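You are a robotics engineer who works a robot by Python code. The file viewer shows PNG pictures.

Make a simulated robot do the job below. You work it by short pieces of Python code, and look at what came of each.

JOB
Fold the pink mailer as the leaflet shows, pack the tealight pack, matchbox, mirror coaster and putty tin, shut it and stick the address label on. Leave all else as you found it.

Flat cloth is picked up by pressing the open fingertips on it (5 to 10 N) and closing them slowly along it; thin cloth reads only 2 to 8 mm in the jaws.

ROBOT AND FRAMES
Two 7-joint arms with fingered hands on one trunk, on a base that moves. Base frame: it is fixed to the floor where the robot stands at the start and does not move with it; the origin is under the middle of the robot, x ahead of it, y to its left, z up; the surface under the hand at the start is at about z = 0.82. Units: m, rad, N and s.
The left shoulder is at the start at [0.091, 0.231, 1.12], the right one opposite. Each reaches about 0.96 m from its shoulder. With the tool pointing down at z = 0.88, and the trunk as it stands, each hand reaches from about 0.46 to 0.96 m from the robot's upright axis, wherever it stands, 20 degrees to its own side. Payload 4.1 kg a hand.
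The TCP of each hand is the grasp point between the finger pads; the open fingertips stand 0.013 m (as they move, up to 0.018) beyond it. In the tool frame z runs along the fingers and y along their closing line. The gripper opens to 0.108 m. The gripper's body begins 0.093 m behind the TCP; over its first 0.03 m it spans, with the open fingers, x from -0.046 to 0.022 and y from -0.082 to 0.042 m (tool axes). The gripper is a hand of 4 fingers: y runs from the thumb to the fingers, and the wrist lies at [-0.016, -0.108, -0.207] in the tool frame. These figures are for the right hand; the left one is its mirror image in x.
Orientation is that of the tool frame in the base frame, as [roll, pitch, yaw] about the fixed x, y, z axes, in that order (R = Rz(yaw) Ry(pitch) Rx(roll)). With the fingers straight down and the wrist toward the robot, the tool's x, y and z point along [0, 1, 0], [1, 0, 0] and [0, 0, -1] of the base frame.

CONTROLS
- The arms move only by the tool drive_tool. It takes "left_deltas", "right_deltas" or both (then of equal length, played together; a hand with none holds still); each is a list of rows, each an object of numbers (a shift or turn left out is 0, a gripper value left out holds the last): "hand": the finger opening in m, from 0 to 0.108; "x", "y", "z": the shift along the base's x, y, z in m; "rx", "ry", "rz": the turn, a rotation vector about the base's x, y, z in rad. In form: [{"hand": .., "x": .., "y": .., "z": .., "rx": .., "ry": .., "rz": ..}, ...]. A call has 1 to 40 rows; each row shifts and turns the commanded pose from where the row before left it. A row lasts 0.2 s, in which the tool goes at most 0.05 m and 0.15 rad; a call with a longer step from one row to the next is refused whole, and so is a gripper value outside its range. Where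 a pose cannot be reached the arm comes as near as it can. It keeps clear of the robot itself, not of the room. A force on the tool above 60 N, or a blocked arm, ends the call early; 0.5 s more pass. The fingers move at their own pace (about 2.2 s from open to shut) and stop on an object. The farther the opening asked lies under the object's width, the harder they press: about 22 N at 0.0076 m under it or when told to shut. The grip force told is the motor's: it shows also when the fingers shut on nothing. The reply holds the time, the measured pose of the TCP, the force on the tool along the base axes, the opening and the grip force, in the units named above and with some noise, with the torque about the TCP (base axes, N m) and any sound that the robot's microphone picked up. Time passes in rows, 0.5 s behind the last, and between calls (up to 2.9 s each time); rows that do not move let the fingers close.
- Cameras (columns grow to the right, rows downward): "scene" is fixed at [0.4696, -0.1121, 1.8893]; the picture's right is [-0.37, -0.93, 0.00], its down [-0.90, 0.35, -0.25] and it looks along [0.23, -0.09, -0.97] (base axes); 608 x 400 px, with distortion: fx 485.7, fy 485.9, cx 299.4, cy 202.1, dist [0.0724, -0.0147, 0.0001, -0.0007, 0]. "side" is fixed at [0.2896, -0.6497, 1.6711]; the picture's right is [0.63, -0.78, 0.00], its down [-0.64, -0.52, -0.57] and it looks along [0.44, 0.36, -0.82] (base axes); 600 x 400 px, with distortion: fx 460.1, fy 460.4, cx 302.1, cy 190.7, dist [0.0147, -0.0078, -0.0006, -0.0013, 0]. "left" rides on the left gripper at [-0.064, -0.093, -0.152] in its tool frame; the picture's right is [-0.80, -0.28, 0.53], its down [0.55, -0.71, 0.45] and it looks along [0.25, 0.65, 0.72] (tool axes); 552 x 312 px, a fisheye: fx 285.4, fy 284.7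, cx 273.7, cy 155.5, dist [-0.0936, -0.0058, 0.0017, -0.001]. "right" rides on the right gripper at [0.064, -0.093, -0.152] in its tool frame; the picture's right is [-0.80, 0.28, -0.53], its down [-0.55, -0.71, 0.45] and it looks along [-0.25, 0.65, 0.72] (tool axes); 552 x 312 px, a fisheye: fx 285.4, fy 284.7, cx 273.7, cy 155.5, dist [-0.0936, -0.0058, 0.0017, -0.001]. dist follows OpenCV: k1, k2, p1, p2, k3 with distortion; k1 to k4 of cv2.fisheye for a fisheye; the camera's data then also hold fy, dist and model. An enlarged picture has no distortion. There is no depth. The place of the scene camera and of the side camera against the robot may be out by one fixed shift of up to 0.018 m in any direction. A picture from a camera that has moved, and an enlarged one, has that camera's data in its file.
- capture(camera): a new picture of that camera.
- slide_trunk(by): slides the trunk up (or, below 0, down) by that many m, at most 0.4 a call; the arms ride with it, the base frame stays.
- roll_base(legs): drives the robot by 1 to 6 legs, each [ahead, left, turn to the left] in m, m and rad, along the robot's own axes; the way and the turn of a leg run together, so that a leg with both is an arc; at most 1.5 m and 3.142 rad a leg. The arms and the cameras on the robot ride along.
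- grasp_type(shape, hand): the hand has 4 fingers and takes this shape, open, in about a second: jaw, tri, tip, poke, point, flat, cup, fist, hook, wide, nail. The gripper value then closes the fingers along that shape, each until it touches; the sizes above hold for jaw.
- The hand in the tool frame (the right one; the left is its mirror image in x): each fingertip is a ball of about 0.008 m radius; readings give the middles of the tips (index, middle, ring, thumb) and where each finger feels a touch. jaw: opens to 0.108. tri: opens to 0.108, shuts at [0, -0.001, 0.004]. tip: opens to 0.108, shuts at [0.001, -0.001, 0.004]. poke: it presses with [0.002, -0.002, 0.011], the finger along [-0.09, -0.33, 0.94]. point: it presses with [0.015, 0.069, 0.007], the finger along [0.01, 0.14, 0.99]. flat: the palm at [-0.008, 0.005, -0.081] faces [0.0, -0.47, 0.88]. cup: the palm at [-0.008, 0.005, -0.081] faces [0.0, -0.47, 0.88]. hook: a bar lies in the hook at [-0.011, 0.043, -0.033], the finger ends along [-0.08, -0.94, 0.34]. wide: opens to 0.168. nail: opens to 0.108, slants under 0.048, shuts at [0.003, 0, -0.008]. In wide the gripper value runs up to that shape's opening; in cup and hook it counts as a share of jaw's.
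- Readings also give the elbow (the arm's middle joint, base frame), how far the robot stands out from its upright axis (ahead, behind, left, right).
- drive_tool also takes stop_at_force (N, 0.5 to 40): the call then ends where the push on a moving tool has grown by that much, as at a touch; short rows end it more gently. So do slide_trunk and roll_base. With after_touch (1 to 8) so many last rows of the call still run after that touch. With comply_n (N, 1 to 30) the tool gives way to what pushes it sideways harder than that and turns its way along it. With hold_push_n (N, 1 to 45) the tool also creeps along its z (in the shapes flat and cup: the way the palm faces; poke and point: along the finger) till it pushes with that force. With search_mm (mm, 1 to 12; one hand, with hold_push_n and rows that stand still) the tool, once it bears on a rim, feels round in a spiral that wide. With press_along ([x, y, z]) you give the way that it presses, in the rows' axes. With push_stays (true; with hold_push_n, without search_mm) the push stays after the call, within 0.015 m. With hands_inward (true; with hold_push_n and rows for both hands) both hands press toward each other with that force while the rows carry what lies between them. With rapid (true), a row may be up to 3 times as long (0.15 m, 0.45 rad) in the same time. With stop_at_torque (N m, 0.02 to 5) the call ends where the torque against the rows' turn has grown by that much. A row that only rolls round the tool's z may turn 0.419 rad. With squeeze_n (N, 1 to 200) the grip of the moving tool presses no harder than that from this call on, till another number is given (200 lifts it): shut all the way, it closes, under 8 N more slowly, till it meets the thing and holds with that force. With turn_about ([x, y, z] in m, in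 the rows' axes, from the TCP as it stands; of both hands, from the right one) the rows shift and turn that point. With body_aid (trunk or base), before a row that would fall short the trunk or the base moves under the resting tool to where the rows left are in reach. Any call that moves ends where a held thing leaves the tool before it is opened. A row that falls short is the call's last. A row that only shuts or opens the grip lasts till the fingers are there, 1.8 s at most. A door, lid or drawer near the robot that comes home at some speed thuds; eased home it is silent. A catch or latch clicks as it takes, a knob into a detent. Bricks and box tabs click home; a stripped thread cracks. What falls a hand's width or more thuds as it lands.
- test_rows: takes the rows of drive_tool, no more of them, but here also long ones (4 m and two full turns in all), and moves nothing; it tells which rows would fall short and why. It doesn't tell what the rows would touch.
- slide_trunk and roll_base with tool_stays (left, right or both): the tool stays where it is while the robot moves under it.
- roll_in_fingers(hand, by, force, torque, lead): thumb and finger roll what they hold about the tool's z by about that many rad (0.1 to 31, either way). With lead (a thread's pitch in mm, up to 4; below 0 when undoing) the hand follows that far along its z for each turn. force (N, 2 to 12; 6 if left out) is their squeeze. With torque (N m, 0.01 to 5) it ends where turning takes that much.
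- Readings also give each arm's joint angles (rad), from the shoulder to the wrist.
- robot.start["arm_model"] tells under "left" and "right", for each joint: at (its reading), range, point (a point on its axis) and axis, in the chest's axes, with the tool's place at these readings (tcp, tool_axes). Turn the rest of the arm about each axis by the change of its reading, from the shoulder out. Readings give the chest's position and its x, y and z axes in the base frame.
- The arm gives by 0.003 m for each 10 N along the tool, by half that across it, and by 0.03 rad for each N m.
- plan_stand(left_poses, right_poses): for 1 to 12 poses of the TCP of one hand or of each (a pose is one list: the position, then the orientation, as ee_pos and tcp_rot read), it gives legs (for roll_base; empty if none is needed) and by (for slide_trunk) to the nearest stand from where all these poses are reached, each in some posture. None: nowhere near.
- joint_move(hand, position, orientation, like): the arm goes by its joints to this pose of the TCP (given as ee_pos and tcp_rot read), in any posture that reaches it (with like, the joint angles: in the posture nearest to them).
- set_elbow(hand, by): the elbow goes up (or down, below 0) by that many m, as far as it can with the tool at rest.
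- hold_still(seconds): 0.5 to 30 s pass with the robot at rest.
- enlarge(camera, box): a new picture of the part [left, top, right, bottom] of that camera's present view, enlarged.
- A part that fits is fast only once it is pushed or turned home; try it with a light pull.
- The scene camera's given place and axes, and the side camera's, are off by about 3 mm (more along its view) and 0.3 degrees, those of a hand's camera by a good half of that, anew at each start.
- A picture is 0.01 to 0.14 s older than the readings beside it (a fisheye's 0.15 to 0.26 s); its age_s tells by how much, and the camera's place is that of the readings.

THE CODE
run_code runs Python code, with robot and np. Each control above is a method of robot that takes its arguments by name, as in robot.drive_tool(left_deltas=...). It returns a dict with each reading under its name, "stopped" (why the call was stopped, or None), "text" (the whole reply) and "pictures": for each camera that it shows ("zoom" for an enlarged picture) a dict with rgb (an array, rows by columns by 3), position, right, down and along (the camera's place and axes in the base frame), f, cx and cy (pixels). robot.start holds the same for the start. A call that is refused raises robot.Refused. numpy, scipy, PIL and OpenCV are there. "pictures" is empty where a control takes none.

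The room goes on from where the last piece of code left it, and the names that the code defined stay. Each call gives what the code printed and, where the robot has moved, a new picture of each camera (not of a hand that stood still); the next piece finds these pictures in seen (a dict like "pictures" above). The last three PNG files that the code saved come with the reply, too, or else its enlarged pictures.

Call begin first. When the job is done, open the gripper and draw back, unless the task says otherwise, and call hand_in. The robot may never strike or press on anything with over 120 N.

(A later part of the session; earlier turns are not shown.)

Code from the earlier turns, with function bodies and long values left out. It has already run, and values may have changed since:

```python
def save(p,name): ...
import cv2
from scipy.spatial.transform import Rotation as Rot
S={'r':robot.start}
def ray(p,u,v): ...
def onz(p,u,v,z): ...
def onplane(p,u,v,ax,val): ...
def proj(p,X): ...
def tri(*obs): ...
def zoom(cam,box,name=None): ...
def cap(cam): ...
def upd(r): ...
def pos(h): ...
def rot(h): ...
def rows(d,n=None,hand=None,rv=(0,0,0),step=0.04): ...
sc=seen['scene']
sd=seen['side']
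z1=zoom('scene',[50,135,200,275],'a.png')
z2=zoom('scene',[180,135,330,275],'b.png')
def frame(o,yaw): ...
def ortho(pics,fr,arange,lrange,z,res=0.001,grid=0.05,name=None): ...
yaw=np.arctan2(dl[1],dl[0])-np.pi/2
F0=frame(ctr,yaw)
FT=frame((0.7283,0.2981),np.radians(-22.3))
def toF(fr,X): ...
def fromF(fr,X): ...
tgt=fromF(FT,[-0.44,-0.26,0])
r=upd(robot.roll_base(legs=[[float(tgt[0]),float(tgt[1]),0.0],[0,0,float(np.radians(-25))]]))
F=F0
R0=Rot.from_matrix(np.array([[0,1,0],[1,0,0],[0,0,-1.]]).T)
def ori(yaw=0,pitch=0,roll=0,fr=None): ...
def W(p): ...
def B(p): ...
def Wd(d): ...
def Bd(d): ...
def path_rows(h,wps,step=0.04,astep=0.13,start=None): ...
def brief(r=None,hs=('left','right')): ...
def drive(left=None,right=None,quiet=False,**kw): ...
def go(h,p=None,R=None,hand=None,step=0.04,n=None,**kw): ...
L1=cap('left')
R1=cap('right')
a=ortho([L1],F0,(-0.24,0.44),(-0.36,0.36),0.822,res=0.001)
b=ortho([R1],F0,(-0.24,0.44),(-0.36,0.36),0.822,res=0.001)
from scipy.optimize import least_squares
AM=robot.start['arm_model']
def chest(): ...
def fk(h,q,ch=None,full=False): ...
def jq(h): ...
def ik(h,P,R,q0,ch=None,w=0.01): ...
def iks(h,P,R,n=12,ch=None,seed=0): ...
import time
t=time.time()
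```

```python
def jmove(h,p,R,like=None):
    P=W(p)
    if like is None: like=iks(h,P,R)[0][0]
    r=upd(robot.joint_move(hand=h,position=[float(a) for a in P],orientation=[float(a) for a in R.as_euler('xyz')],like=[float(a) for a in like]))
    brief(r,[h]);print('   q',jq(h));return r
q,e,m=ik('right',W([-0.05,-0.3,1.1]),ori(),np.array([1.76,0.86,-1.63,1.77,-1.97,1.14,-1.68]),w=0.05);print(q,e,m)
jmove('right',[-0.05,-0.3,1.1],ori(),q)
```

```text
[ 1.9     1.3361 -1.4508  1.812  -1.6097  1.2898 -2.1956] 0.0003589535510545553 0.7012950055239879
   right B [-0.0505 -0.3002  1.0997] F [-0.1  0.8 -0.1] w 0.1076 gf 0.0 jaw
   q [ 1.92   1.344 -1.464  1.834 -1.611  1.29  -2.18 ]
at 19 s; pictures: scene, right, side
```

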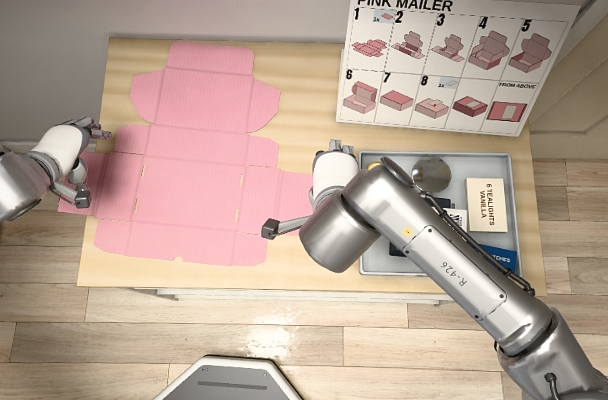

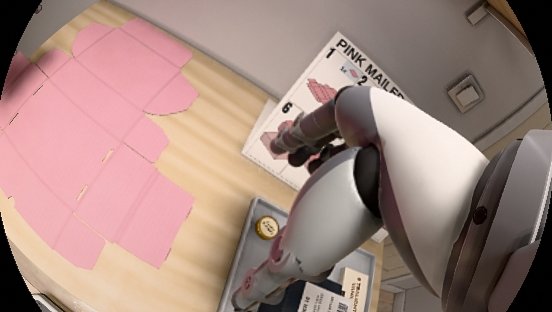

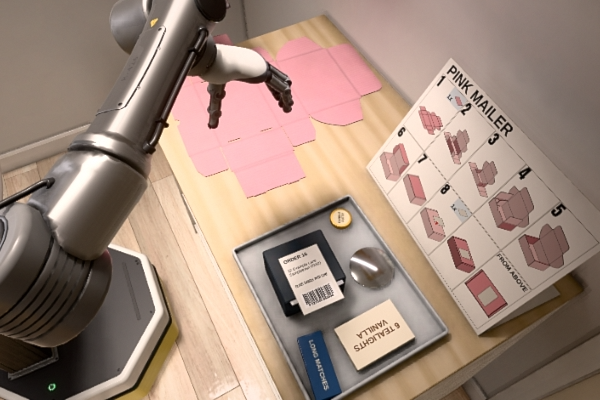

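```python
go('right',[-0.05,-0.25,1.1],ori(0,0,35))
ims=[]
def zoom_at(cam,Pw,half,name=None,asp=1.5):
    p=robot.start['pictures'][cam] if cam in('scene','side') else cap(cam)
    u,v=proj(p,Pw)[0];H,Wd_=p['rgb'].shape[:2]
    hw=half*asp
    u=np.clip(u,hw,Wd_-hw);v=np.clip(v,half,H-half)
    return zoom(cam,[u-hw,v-half,u+hw,v+half],name)
TIPS={}
for sh,op in [('jaw',None),('point',None),('poke',None),('flat',None),('hook',None),('nail',0.04),('nail',0.0),('tip',0.0),('jaw',0.0)]:
    r=upd(robot.grasp_type(shape=sh,hand='right'))
    if op is not None: r=drive(right=[{'hand':op}],quiet=True);r=drive(right=[{'hand':op}]*3,quiet=True)
    print(sh,op,r['right_fingertips'],r['right_grip_width']);TIPS[(sh,op)]=np.array(r['right_fingertips'])
    z=zoom_at('side',pos('right')+rot('right').apply([0,0,-0.07]),55)
    im=z['rgb'].copy()
    for t in r['right_fingertips']:
        u,v=proj(z,pos('right')+rot('right').apply(t))[0];cv2.circle(im,(int(u),int(v)),3,(0,255,0),1)
    cv2.putText(im,sh+str(op),(10,30),0,1,(0,0,255),2);ims.append(cv2.resize(im,(540,360)))
save(np.vstack([np.hstack(ims[i:i+3]) for i in (0,3,6)]),'a.png')
```

```text
> right joints allow a turn about the tool's z of: [5.934, -0.524]
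   right B [-0.0501 -0.2508  1.1   ] F [ 0.1 -0.5 -0.3] w 0.1076 gf 0.1 jaw
jaw None [[0.0082, 0.0604, 0.0037], [-0.01, 0.0629, 0.0033], [-0.0273, 0.0613, -0.0004], [-0.0071, -0.0615, 0.0017]] 0.1076
point None [[0.0154, 0.07, -0.0015], [-0.0101, -0.0074, -0.0591], [-0.0266, -0.0104, -0.0642], [0.0108, 0.037, -0.0291]] 0.0001
poke None [[0.0019, 0.0057, 0.0051], [-0.0089, -0.0043, -0.0457], [-0.0271, -0.008, -0.0554], [0.0058, -0.0005, -0.0411]] 0.0001
flat None [[0.0117, 0.1015, -0.0242], [-0.0112, 0.112, -0.0169], [-0.035, 0.0997, -0.02], [0.0131, 0.0516, -0.0291]] 0.1038
hook None [[0.0095, 0.053, -0.0122], [-0.0116, 0.0421, -0.0105], [-0.0307, 0.0393, -0.0141], [0.0133, 0.0483, -0.0238]] 0.04
nail 0.04 [[0.0013, 0.0278, -0.0074], [-0.0082, -0.0041, -0.0513], [-0.0276, -0.0075, -0.0592], [-0.0014, -0.0296, -0.0088]] 0.0409
nail 0.0 [[0.004, 0.0034, -0.0077], [-0.0089, -0.0043, -0.0615], [-0.0269, -0.0062, -0.0695], [0.003, -0.0051, -0.0097]] 0.0002
tip 0.0 [[0.005, 0.0033, 0.0038], [-0.0089, -0.0033, -0.0604], [-0.027, -0.006, -0.0676], [-0.0003, -0.0075, 0.003]] 0.0
jaw 0.0 [[0.0066, 0.0047, 0.0052], [-0.0104, -0.0005, 0.002], [-0.028, 0.004, -0.0001], [0.0016, -0.0029, 0.0012]] 0.0
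at 51 s; pictures: scene, right, side, a.png
```

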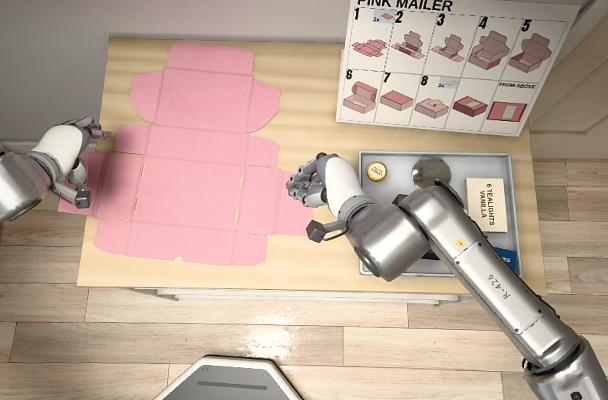

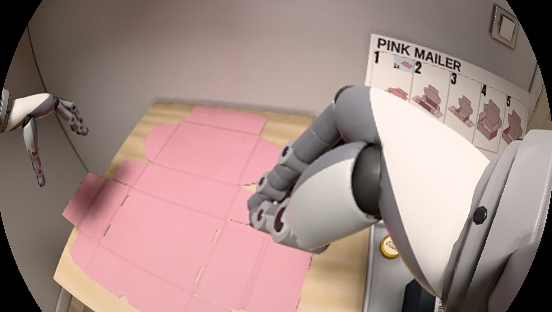

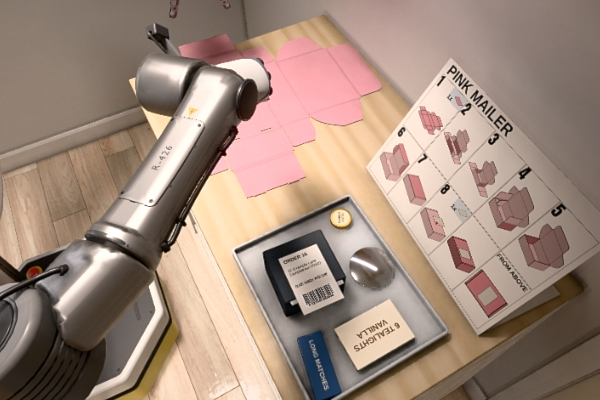

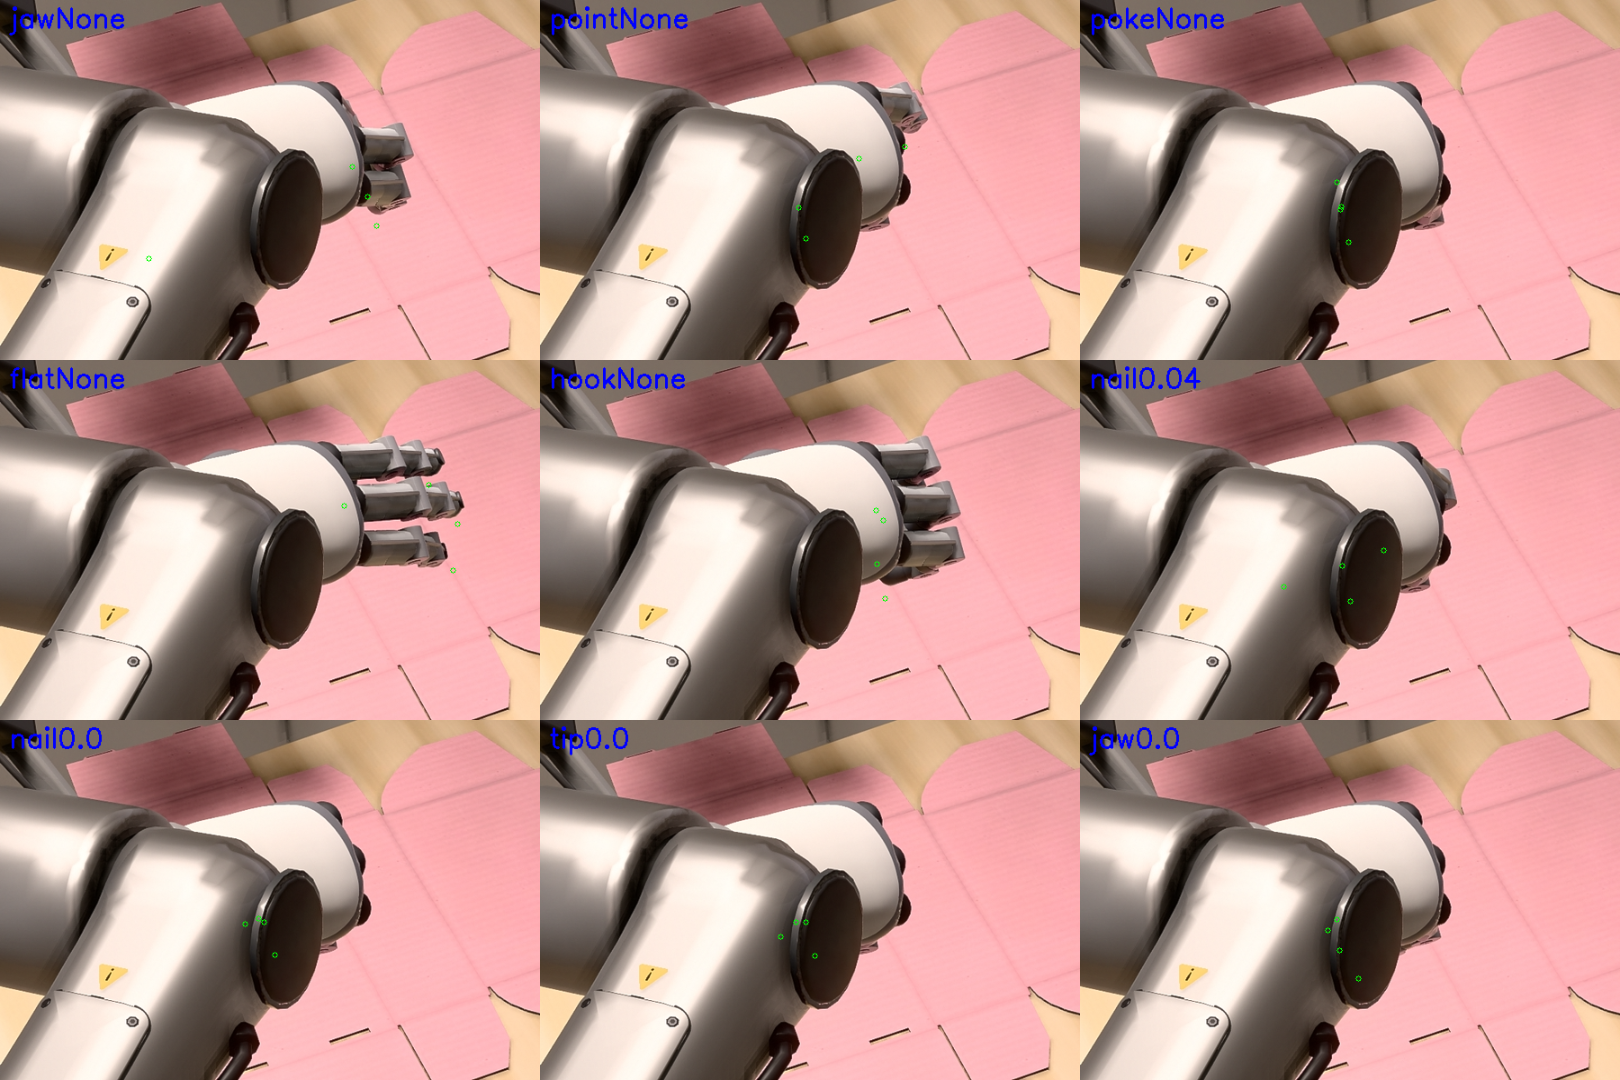

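```python
r=upd(robot.grasp_type(shape='point',hand='right'))
go('right',[0.0,-0.2,1.03],ori(35,10,30))
go('left',[0.0,0.05,1.02],ori())
def rectview(p,Pw,fov=40,size=(540,400),up=(0,0,1)):
    """re-project picture p as a level pinhole view aimed at Pw"""
    o=np.array(p['position']);al=np.array(Pw)-o;al/=np.linalg.norm(al)
    ri=np.cross(al,up);ri/=np.linalg.norm(ri);dn=np.cross(al,ri)
    f=size[0]/2/np.tan(np.radians(fov/2));U,V=np.meshgrid(np.arange(size[0]),np.arange(size[1]))
    D=al+((U.ravel()-size[0]/2)/f)[:,None]*ri+((V.ravel()-size[1]/2)/f)[:,None]*dn
    uv=proj(p,o+D).astype(np.float32).reshape(size[1],size[0],2)
    return dict(rgb=cv2.remap(p['rgb'],uv[...,0],uv[...,1],cv2.INTER_CUBIC),position=o,right=ri,down=dn,along=al,f=f,cx=size[0]/2,cy=size[1]/2)
ims=[]
for sh,op in [('jaw',None),('point',None),('poke',None),('flat',None),('hook',None),('nail',0.04),('nail',0.0),('tip',0.03),('jaw',0.0)]:
    r=upd(robot.grasp_type(shape=sh,hand='left'))
    if op is not None: r=drive(left=[{'hand':op}],quiet=True);r=drive(left=[{'hand':op}]*3,quiet=True)
    c_=pos('left')+rot('left').apply([0,0.02,-0.05])
    z=rectview(zoom_at('right',c_,85,asp=1.2),c_,fov=42)
    im=z['rgb'].copy()
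    for t in r['left_fingertips']:
        u,v=proj(z,pos('left')+rot('left').apply(t))[0];cv2.circle(im,(int(u),int(v)),3,(0,255,0),1)
    cv2.putText(im,sh+str(op),(10,30),0,1,(0,0,255),2);ims.append(im)
save(np.vstack([np.hstack(ims[i:i+3]) for i in (0,3,6)]),'a.png')
```

```text
> right joints allow a turn about the tool's z of: [3.316, 0.0]
   right B [-0.0013 -0.2002  1.031 ] F [ 0.  -0.4 -0.3] w 0.0 gf 0.1 point
  > left joints allow a turn about the tool's z of: [0.524, -5.585]
   left B [-0.0024  0.0499  1.0186] F [-0.6  0.7  0. ] w 0.1075 gf 0.1 jaw
at 85 s; pictures: scene, right, left, side, a.png
```

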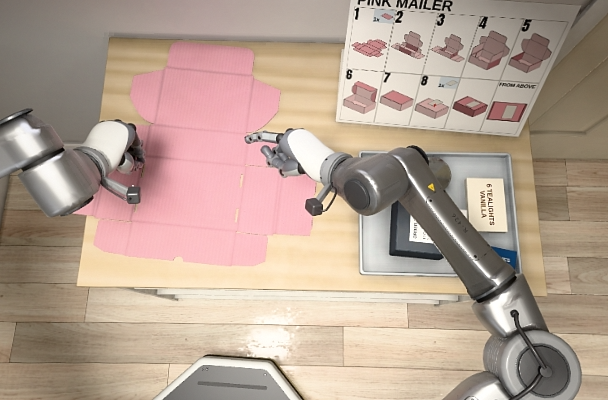

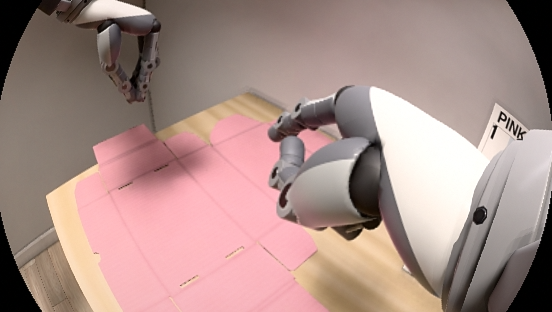

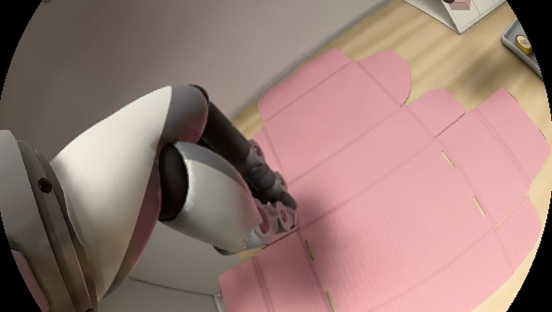

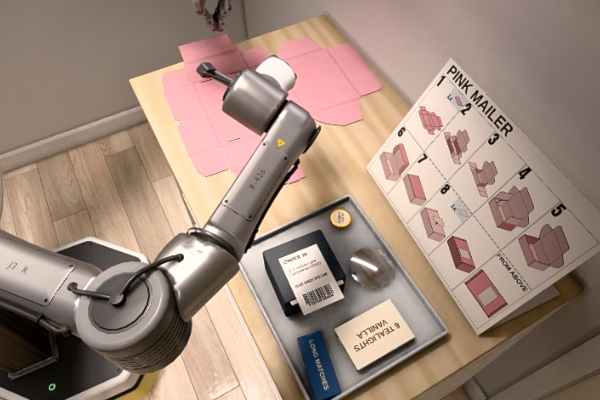

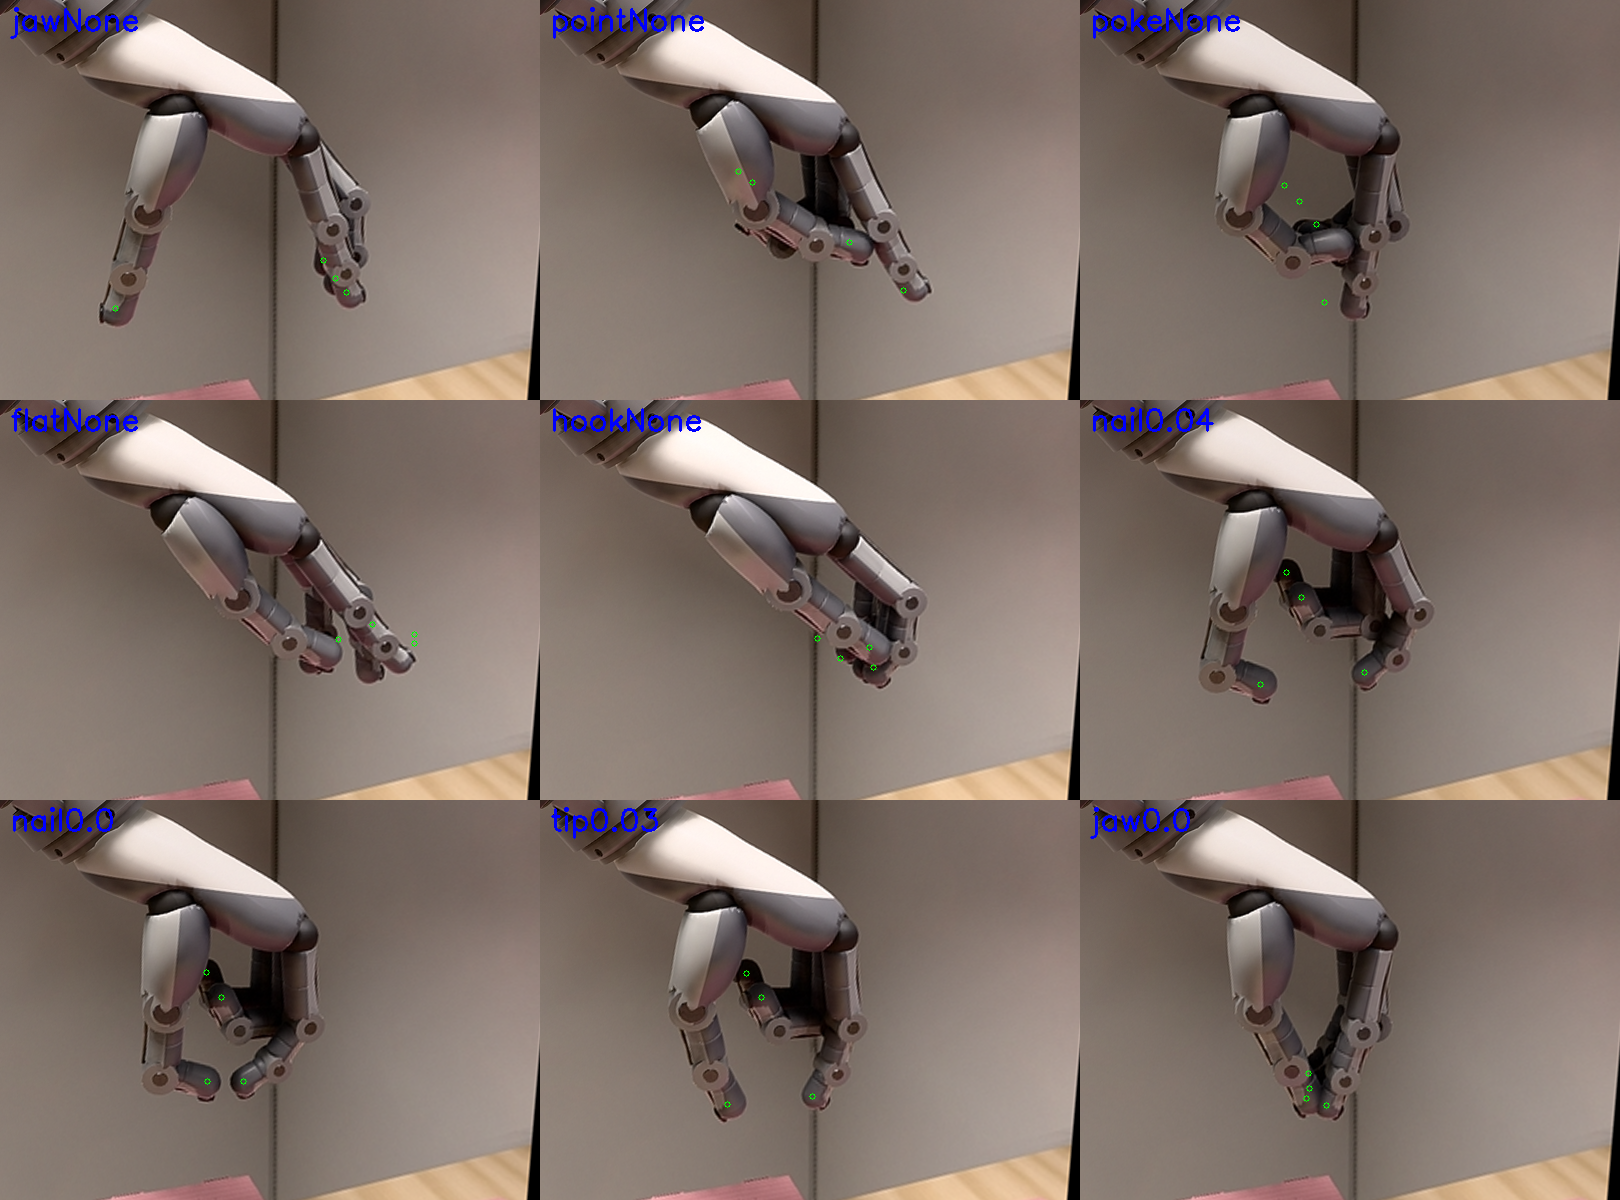

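```python
r=upd(robot.grasp_type(shape='poke',hand='right'))
r=upd(robot.grasp_type(shape='jaw',hand='left'))
go('left',[0.0,0.15,1.02],ori())
def tipsW(h): return pos(h)+rot(h).apply(np.array(S['r'][h+'_fingertips']))
def tipsB(h): return B(tipsW(h))
def touch(h,d,f=2.0,step=0.002,**kw):
    n=min(40,int(np.ceil(np.linalg.norm(d)/step)))
    return drive(**{h:rows(Wd(d),n=n)},stop_at_force=f,**kw)
go('right',[-0.12,-0.25,0.92],ori())
go('right',[-0.12,-0.25,0.85],ori())
touch('right',[0,0,-0.03],1.5,step=0.001); print(tipsB('right')[0])
r=upd(robot.hold_still(seconds=0.6));brief(r,['right']);print(tipsB('right')[0])
go('right',[-0.12,-0.25,0.86])
go('right',[-0.0,-0.05,0.85])
touch('right',[0,0,-0.03],1.5,step=0.001); print(tipsB('right')[0])
r=upd(robot.hold_still(seconds=0.6));brief(r,['right']);print(tipsB('right')[0])
print(r['text'])
```

```text
> left joints allow a turn about the tool's z of: [0.524, -5.76]
   left B [0.0002 0.1499 1.0212] F [ 0.1 -0.8  0.3] w 0.1044 gf 0.0 jaw
  > right joints allow a turn about the tool's z of: [5.236, -0.873]
   right B [-0.1185 -0.2488  0.9197] F [-0.5 -0.7 -0.3] w 0.0 gf 0.1 poke
  > right joints allow a turn about the tool's z of: [5.236, -0.698]
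   right B [-0.1209 -0.2495  0.8518] F [ 0.3 -0.8 -0.1] w 0.0 gf 0.1 poke
STOPPED: stopped in row 21 (right hand): the force on the tool changed by as much as was asked; the commanded pose now lies on the row's line, as far along as the tool got
  > right joints allow a turn about the tool's z of: [5.236, -0.698]
  > stopped in row 21 (right hand): the force on the tool changed by as much as was asked; the commanded pose now lies on the row's line, as far along as the tool got
   right B [-0.1209 -0.2492  0.8312] F [-0.1  0.   0.3] w 0.0 gf 0.0 poke
[-0.1201 -0.2469  0.8279]
  > left_mean force: [-0.12, 0.13, 0.17]
  > right_mean force: [-0.01, 0.48, -0.19]
   right B [-0.122  -0.25    0.8319] F [ 0.5 -0.4  0. ] w 0.0 gf 0.0 poke
[-0.1212 -0.2477  0.8286]
  > right joints allow a turn about the tool's z of: [5.236, -0.698]
   right B [-0.1209 -0.25    0.8585] F [0.5 0.3 0.5] w 0.0 gf 0.1 poke
  > right joints allow a turn about the tool's z of: [2.094, -0.873]
   right B [ 0.0013 -0.051   0.8516] F [-0.8 -0.2 -0.5] w 0.0 gf 0.0 poke
STOPPED: stopped in row 19 (right hand): the force on the tool changed by as much as was asked; the commanded pose now lies on the row's line, as far along as the tool got
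  > right_touch: [[0.0047, 0.0045, 0.0121], -, -, -]
  > right joints allow a turn about the tool's z of: [2.094, -0.873]
  > stopped in row 19 (right hand): the force on the tool changed by as much as was asked; the commanded pose now lies on the row's line, as far along as the tool got
   right B [ 0.0021 -0.0501  0.8346] F [0.  0.  0.8] w 0.0 gf 0.1 poke
[ 0.0029 -0.0478  0.8313]
  > left_mean force: [-0.09, 0.09, -0.11]
  > right_mean force: [0.15, 0.37, 0.57]
  > right_touch: [[0.0049, 0.0043, 0.0125], -, -, -]
   right B [ 0.0021 -0.0501  0.8346] F [ 0.2  0.1 -0.1] w 0.0 gf 0.1 poke
[ 0.0029 -0.0478  0.8313]
time_s: 104.8
left_ee_pos: [0.9073, 0.1466, 1.0218]
left_tcp_rot: [3.139, 0.004, 1.104]
left_contact_force: [0.6, 0.0, 0.0]
left_mean force: [-0.09, 0.09, -0.11]
left_wrist_torque: [0.01, 0.01, 0.03]
left_grip_width: 0.1044
left_finger_force: 0.0
left_shape: jaw
left_fingertips: [[-0.0079, 0.0609, 0.0035], [0.0101, 0.0616, 0.0034], [0.0282, 0.062, 0.0005], [0.0075, -0.0612, 0.0018]]
left_joint angles: [1.477, 1.23, -1.089, 1.728, -1.831, 1.314, -2.292]
left_elbow: [0.7467, 0.5369, 1.1935]
right_ee_pos: [0.8172, -0.0341, 0.8346]
right_tcp_rot: [-3.135, 0.003, 1.097]
right_contact_force: [0.2, 0.0, -0.1]
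right_mean force: [0.15, 0.37, 0.57]
right_wrist_torque: [0.0, -0.01, 0.01]
right_grip_width: 0.0
right_finger_force: 0.1
right_shape: poke
right_fingertips: [[0.0023, 0.0008, 0.0033], [-0.0097, -0.0037, -0.0513], [-0.0271, -0.0086, -0.0607], [0.0057, -0.0035, -0.0439]]
right_touch: [[0.0049, 0.0043, 0.0125], -, -, -]
right_joint angles: [1.604, 0.559, -1.504, 1.543, -2.117, 1.244, -1.653]
right_elbow: [0.5181, -0.2457, 1.1498]
trunk travel left (down, up): [-0.602, 0.338]
robot x, y, heading: [0.2192, 0.2252, -0.45]
stands out: [0.736, 0.289, 0.586, 0.363]
chest position: [0.2229, 0.2225, 1.0957]
chest axes: [[0.9003, -0.4352, -0.0047], [0.4352, 0.9003, -0.0012], [0.0048, -0.001, 1.0]]
at 105 s; pictures: scene, right, left, side
```

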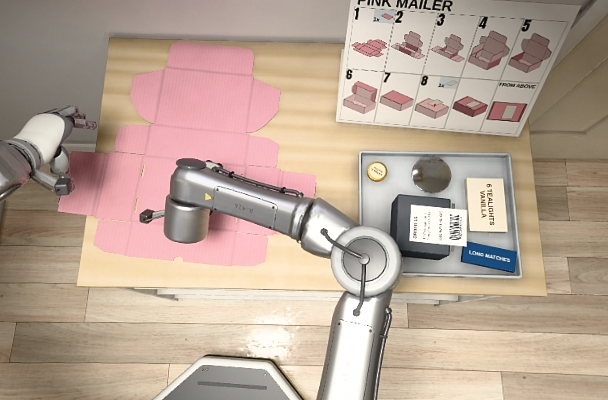

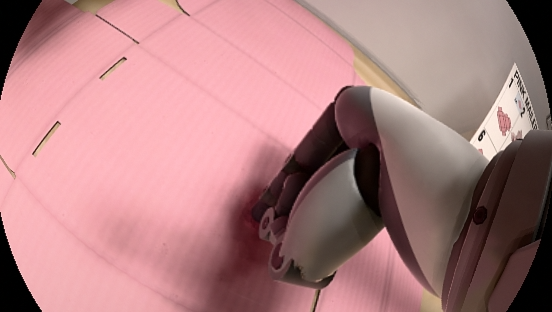

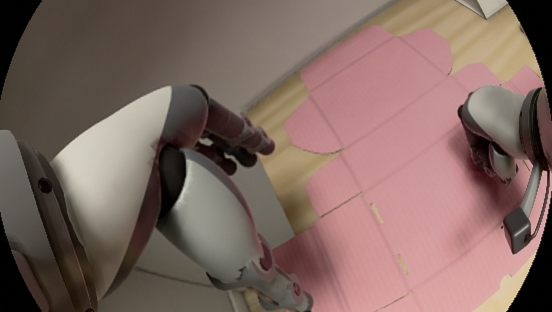

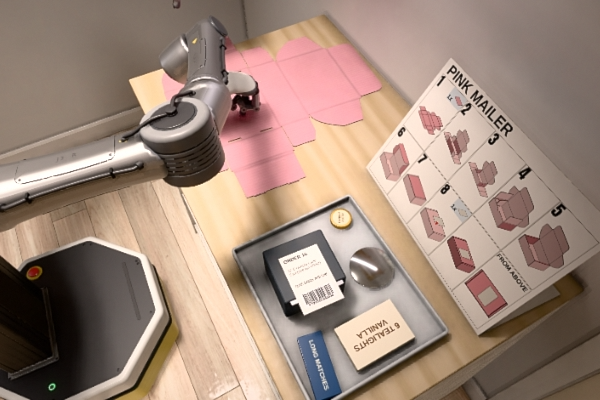

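```python
go('right',[0.0,-0.05,0.9]);go('right',[-0.02,-0.24,1.0],ori(0,0,0))
go('left',[-0.02,0.22,1.0],ori())
upd(robot.hold_still(seconds=0.6))
def tiles(cam,boxes): return [zoom(cam,b) for b in boxes]
Lp=[cap('left')]+tiles('left',[[290,10,430,150],[410,10,550,150],[290,150,430,290],[410,150,550,290]])
Rp=[cap('right')]+tiles('right',[[2,10,142,150],[122,10,262,150],[2,150,142,290],[122,150,262,290]])
def pinkness(im):
    im=im.astype(np.float32)+1
    return (im[...,2]-im[...,1]*0.9)/im.sum(2)*3
oL=ortho(Lp,F0,(-0.2,0.42),(-0.32,0.32),0.822,res=0.0008);oR=ortho(Rp,F0,(-0.2,0.42),(-0.32,0.32),0.822,res=0.0008)
save(np.hstack([oL,oR]),'a.png')
```

```text
> right joints allow a turn about the tool's z of: [2.094, -0.873]
   right B [ 0.0007 -0.0487  0.9007] F [-0.1  0.   0.1] w 0.0 gf 0.0 poke
  > right joints allow a turn about the tool's z of: [5.585, -0.698]
   right B [-0.0214 -0.2417  1.0006] F [-0.5  1.1  0.1] w 0.0 gf 0.0 poke
  > left joints allow a turn about the tool's z of: [0.349, -5.76]
   left B [-0.0199  0.2213  0.9994] F [-0.7  0.2 -0.3] w 0.1044 gf 0.0 jaw
at 109 s; pictures: scene, right, left, side, a.png
```

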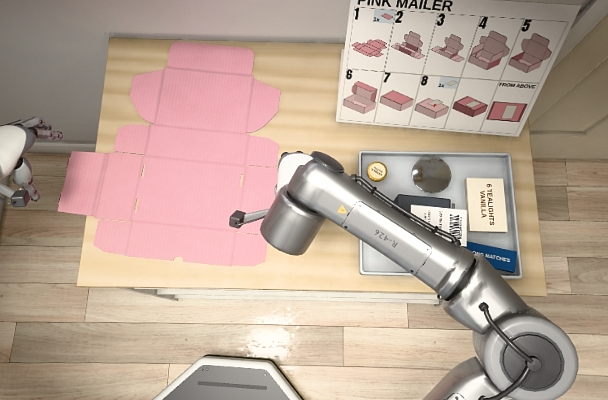

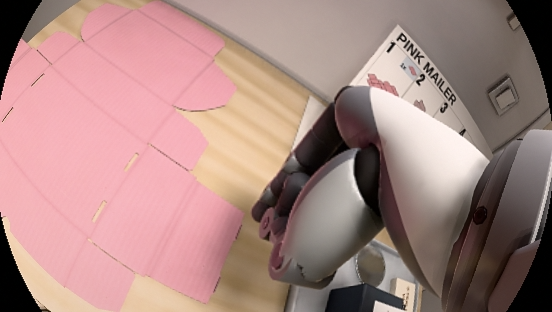

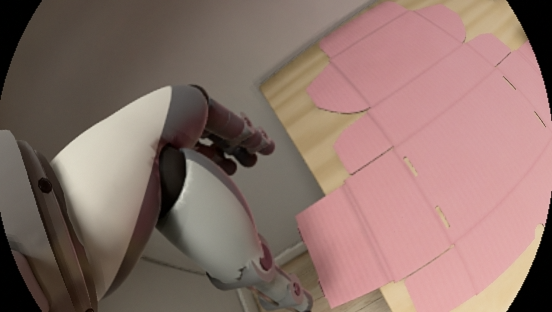

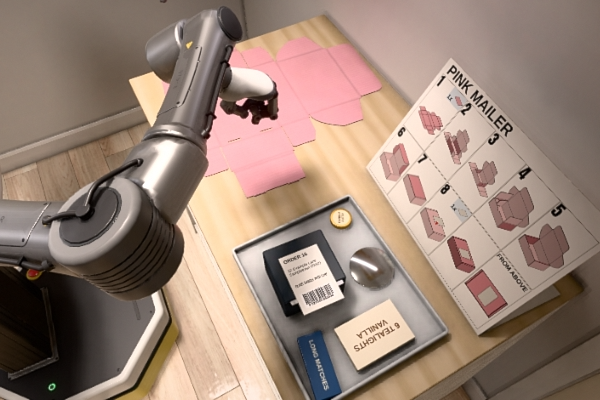

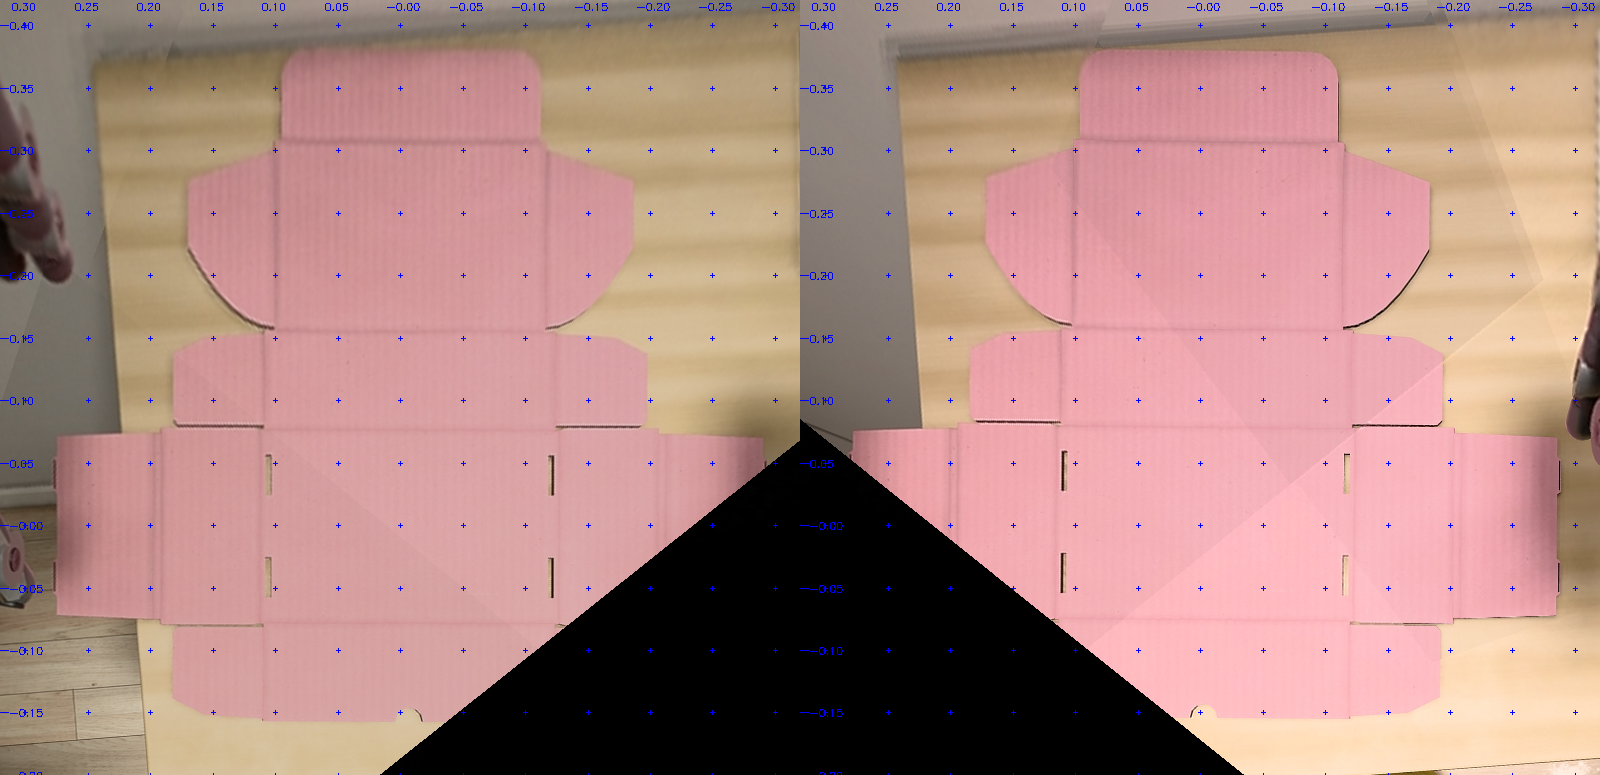

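```python
F1=frame(fromF(F0,[0,-0.005,0]),yaw); F=F1
ZT=0.820; ZC=0.821
HA,HL,HH=0.078,0.1165,0.078
def T(R=None,t=(0,0,0)):
    M=np.eye(4);M[:3,3]=t
    if R is not None: M[:3,:3]=R
    return M
def hinge(p,ax,deg):
    R=Rot.from_rotvec(np.array(ax,float)*np.radians(deg)).as_matrix();p=np.array([p[0],p[1],0.])
    return T(R,p-R@p)
# name: (parent, hinge point, axis, polygon in flat coords)
PAN={'base':(None,None,None,[(-HA,-HL),(HA,-HL),(HA,HL),(-HA,HL)]),
 'front':('base',(-HA,0),(0,1,0),[(-HA,-HL),(-0.156,-HL),(-0.156,-0.011),(-0.145,0),(-0.156,0.011),(-0.156,HL),(-HA,HL)]),
 'back':('base',(HA,0),(0,-1,0),[(HA,-HL),(0.156,-HL),(0.156,HL),(HA,HL)]),
 'lid':('back',(0.156,0),(0,-1,0),[(0.156,-0.108),(0.306,-0.108),(0.306,0.108),(0.156,0.108)]),
 'tuck':('lid',(0.306,0),(0,-1,0),[(0.306,-0.103),(0.36,-0.103),(0.374,-0.097),(0.38,-0.083),(0.38,0.083),(0.374,0.097),(0.36,0.103),(0.306,0.103)])}
for s,n in((1,'L'),(-1,'R')):
    PAN['fe'+n]=('front',(0,s*0.1155),(s,0,0),[(-0.080,s*0.1155),(-0.080,s*0.188),(-0.138,s*0.188),(-0.151,s*0.163),(-0.154,s*0.1155)])
    PAN['be'+n]=('back',(0,s*0.1155),(s,0,0),[(0.080,s*0.1155),(0.080,s*0.188),(0.138,s*0.188),(0.151,s*0.163),(0.154,s*0.1155)])
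    PAN['out'+n]=('base',(0,s*0.118),(s,0,0),[(-0.079,s*0.118),(-0.079,s*0.198),(0.079,s*0.198),(0.079,s*0.118)])
    PAN['rid'+n]=('out'+n,(0,s*0.198),(s,0,0),[(-0.075,s*0.198),(-0.075,s*0.204),(0.075,s*0.204),(0.075,s*0.198)])
    PAN['in'+n]=('rid'+n,(0,s*0.204),(s,0,0),[(-0.075,s*0.204),(-0.0715,s*0.281),(0.0715,s*0.281),(0.075,s*0.204)])
    PAN['du'+n]=('lid',(0,s*0.108),(s,0,0),[(0.159,s*0.108),(0.163,s*0.128),(0.175,s*0.144),(0.197,s*0.163),(0.222,s*0.177),(0.276,s*0.177),(0.30,s*0.108)])
def panels(ang):
    Ms={};out={}
    for k,(par,p,ax,poly) in PAN.items():
        Ms[k]=T(None,(0,0,ZC)) if par is None else Ms[par]@hinge(p,ax,ang.get(k,0))
        P=np.array([[a,b,0,1.] for a,b in poly]);out[k]=(P@Ms[k].T)[:,:3]
    return out,Ms
def ppt(ang,k,a,l,off=0):
    return (panels(ang)[1][k]@np.array([a,l,off,1.]))[:3]
def overlay(p,ang,fr=None,only=None,scale=1,col=(0,255,0)):
    fr=fr or F
    im=cv2.resize(p['rgb'],None,fx=scale,fy=scale,interpolation=cv2.INTER_CUBIC) if scale!=1 else p['rgb'].copy()
    for k,P in panels(ang)[0].items():
        if only and k not in only: continue
        Q=np.vstack([np.linspace(P[i],P[(i+1)%len(P)],6) for i in range(len(P))])
        Qw=fromF(fr,Q)
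        if ((Qw-p['position'])@p['along']).min()<0.01: continue
        uv=(proj(p,Qw)+0.5)*scale-0.5
        cv2.polylines(im,[np.round(uv*8).astype(np.int32)],True,col,1,cv2.LINE_AA,3)
    return im
sdz=zoom('side',[130,20,390,200])
a=ortho([sd,sdz] if False else [sd],F1,(-0.2,0.42),(-0.32,0.32),0.822,res=0.0008)
orth=dict(position=None)
save(a,'a.png')
save(np.hstack([overlay(z1,{}),overlay(z2,{})]),'b.png')
save(overlay(sd,{},scale=2),'c.png')
```

```text
at 109 s; pictures: a.png, b.png, c.png
```

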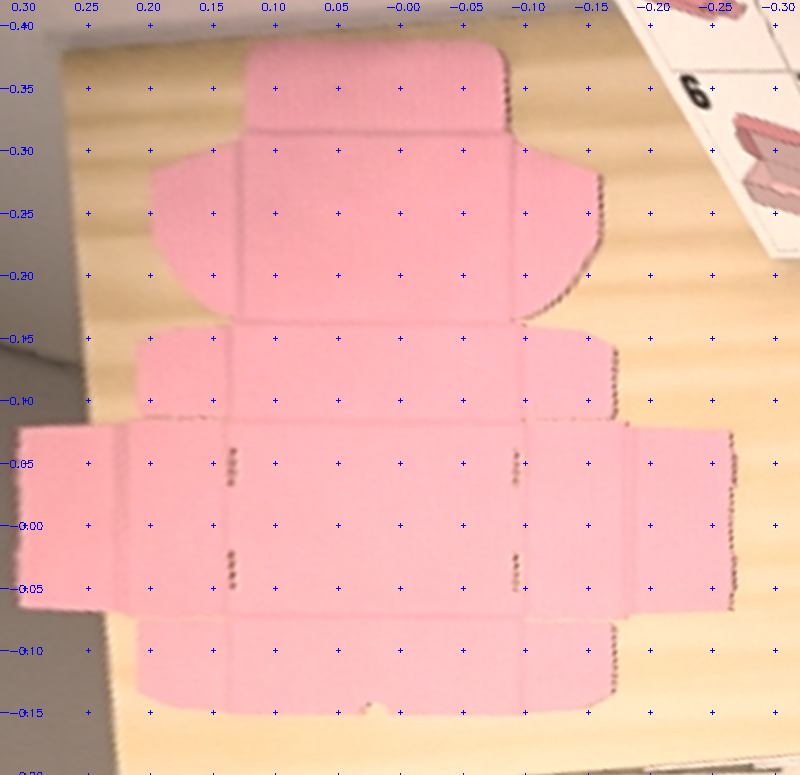

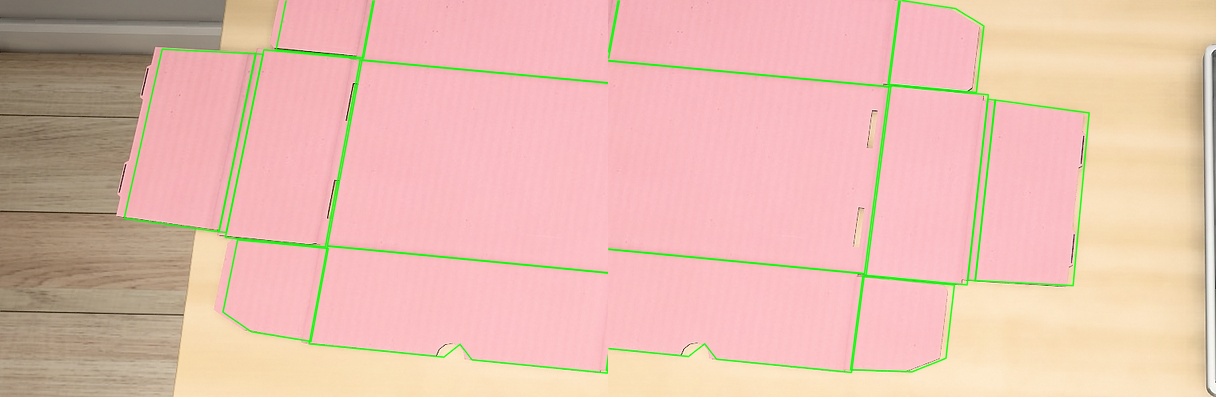

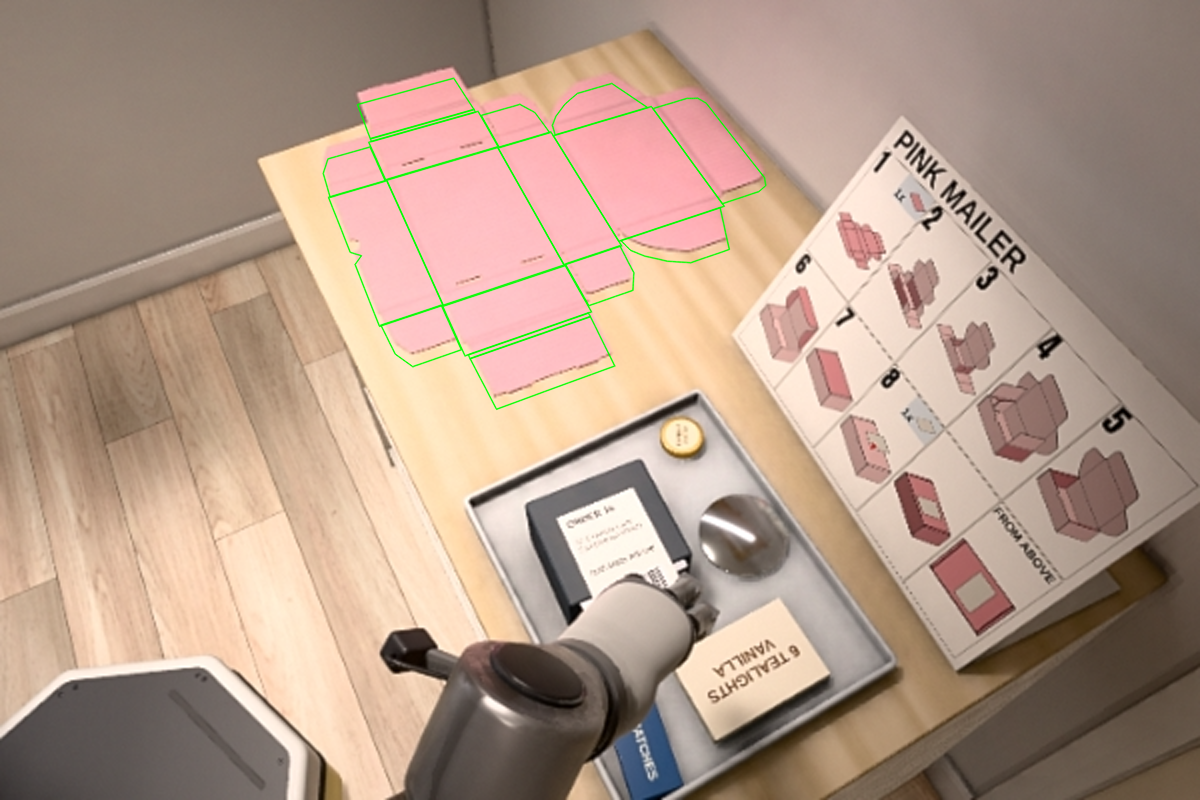

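```python
def opx(x,y,res=0.0008,a1=0.42,l1=0.32): return [a1-y*res,l1-x*res,0.822]
obs=[(opx(19,428),(0.0715,0.281)),(opx(18,607),(-0.0715,0.281)),(opx(731,431),(0.0715,-0.281)),(opx(731,610),(-0.0715,-0.281)),(opx(151,174),(0.276,0.177)),(opx(600,174),(0.276,-0.177)),(opx(376,714),(-0.156,0)),(opx(380,41),(0.38,0.0))]
uvs=[proj(sd,fromF(F1,o))[0] for o,_ in obs[:7]]; tru=[fromF(F1,[t[0],t[1],0.822]) for _,t in obs[:7]]
def fixcam(p,x):
    q=dict(p);R=Rot.from_rotvec(x[3:]);q['position']=np.array(p['position'])+x[:3]
    for k in('right','down','along'): q[k]=R.apply(p[k])
    return q
def f(x): return np.r_[((proj(fixcam(sd,x),tru)-np.array(uvs))/0.4).ravel(),x[:3]/0.012,x[3:]/0.005]
s=least_squares(f,np.zeros(6));print(s.x,np.abs(s.fun).max())
CORR={'side':s.x,'scene':np.r_[Wd([0,-0.004,0]),0,0,0]}
def cf(cam,p):
    if cam in CORR and not p.get('fixed'): p=fixcam(p,CORR[cam]);p['fixed']=True
    return p
def zoom(cam,box,name=None):
    z=cf(cam,robot.enlarge(camera=cam,box=[int(round(b)) for b in box])['pictures']['zoom'])
    if name: save(z,name)
    return z
def cap(cam): return cf(cam,robot.capture(camera=cam)['pictures'][cam])
V={}
def look(c=(0,0,0.86),half=75,ang=None,cams=('scene','side'),name='a.png',only=None,hh=70):
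    ims=[]
    for cam in cams:
        z=zoom_at(cam,W(c),half if cam in('scene','side') else hh,asp=1.5 if cam in('scene','side') else 1.7);V[cam]=z
        im=overlay(z,ang,only=only) if ang is not None else z['rgb']
        ims.append(im)
    H=max(i.shape[0] for i in ims)
    ims=[np.vstack([i,np.zeros((H-i.shape[0],i.shape[1],3),np.uint8)]) for i in ims]
    save(np.hstack(ims),name)
save(np.hstack([overlay(cf('scene',sc),{},scale=2)[:600,:700],overlay(cf('side',sd),{},scale=2)[:600,200:900]]),'a.png')
```

```text
[-0.0071 -0.0064  0.0041 -0.0076  0.0038  0.0007] 1.6328527688536099
at 109 s; pictures: a.png
```

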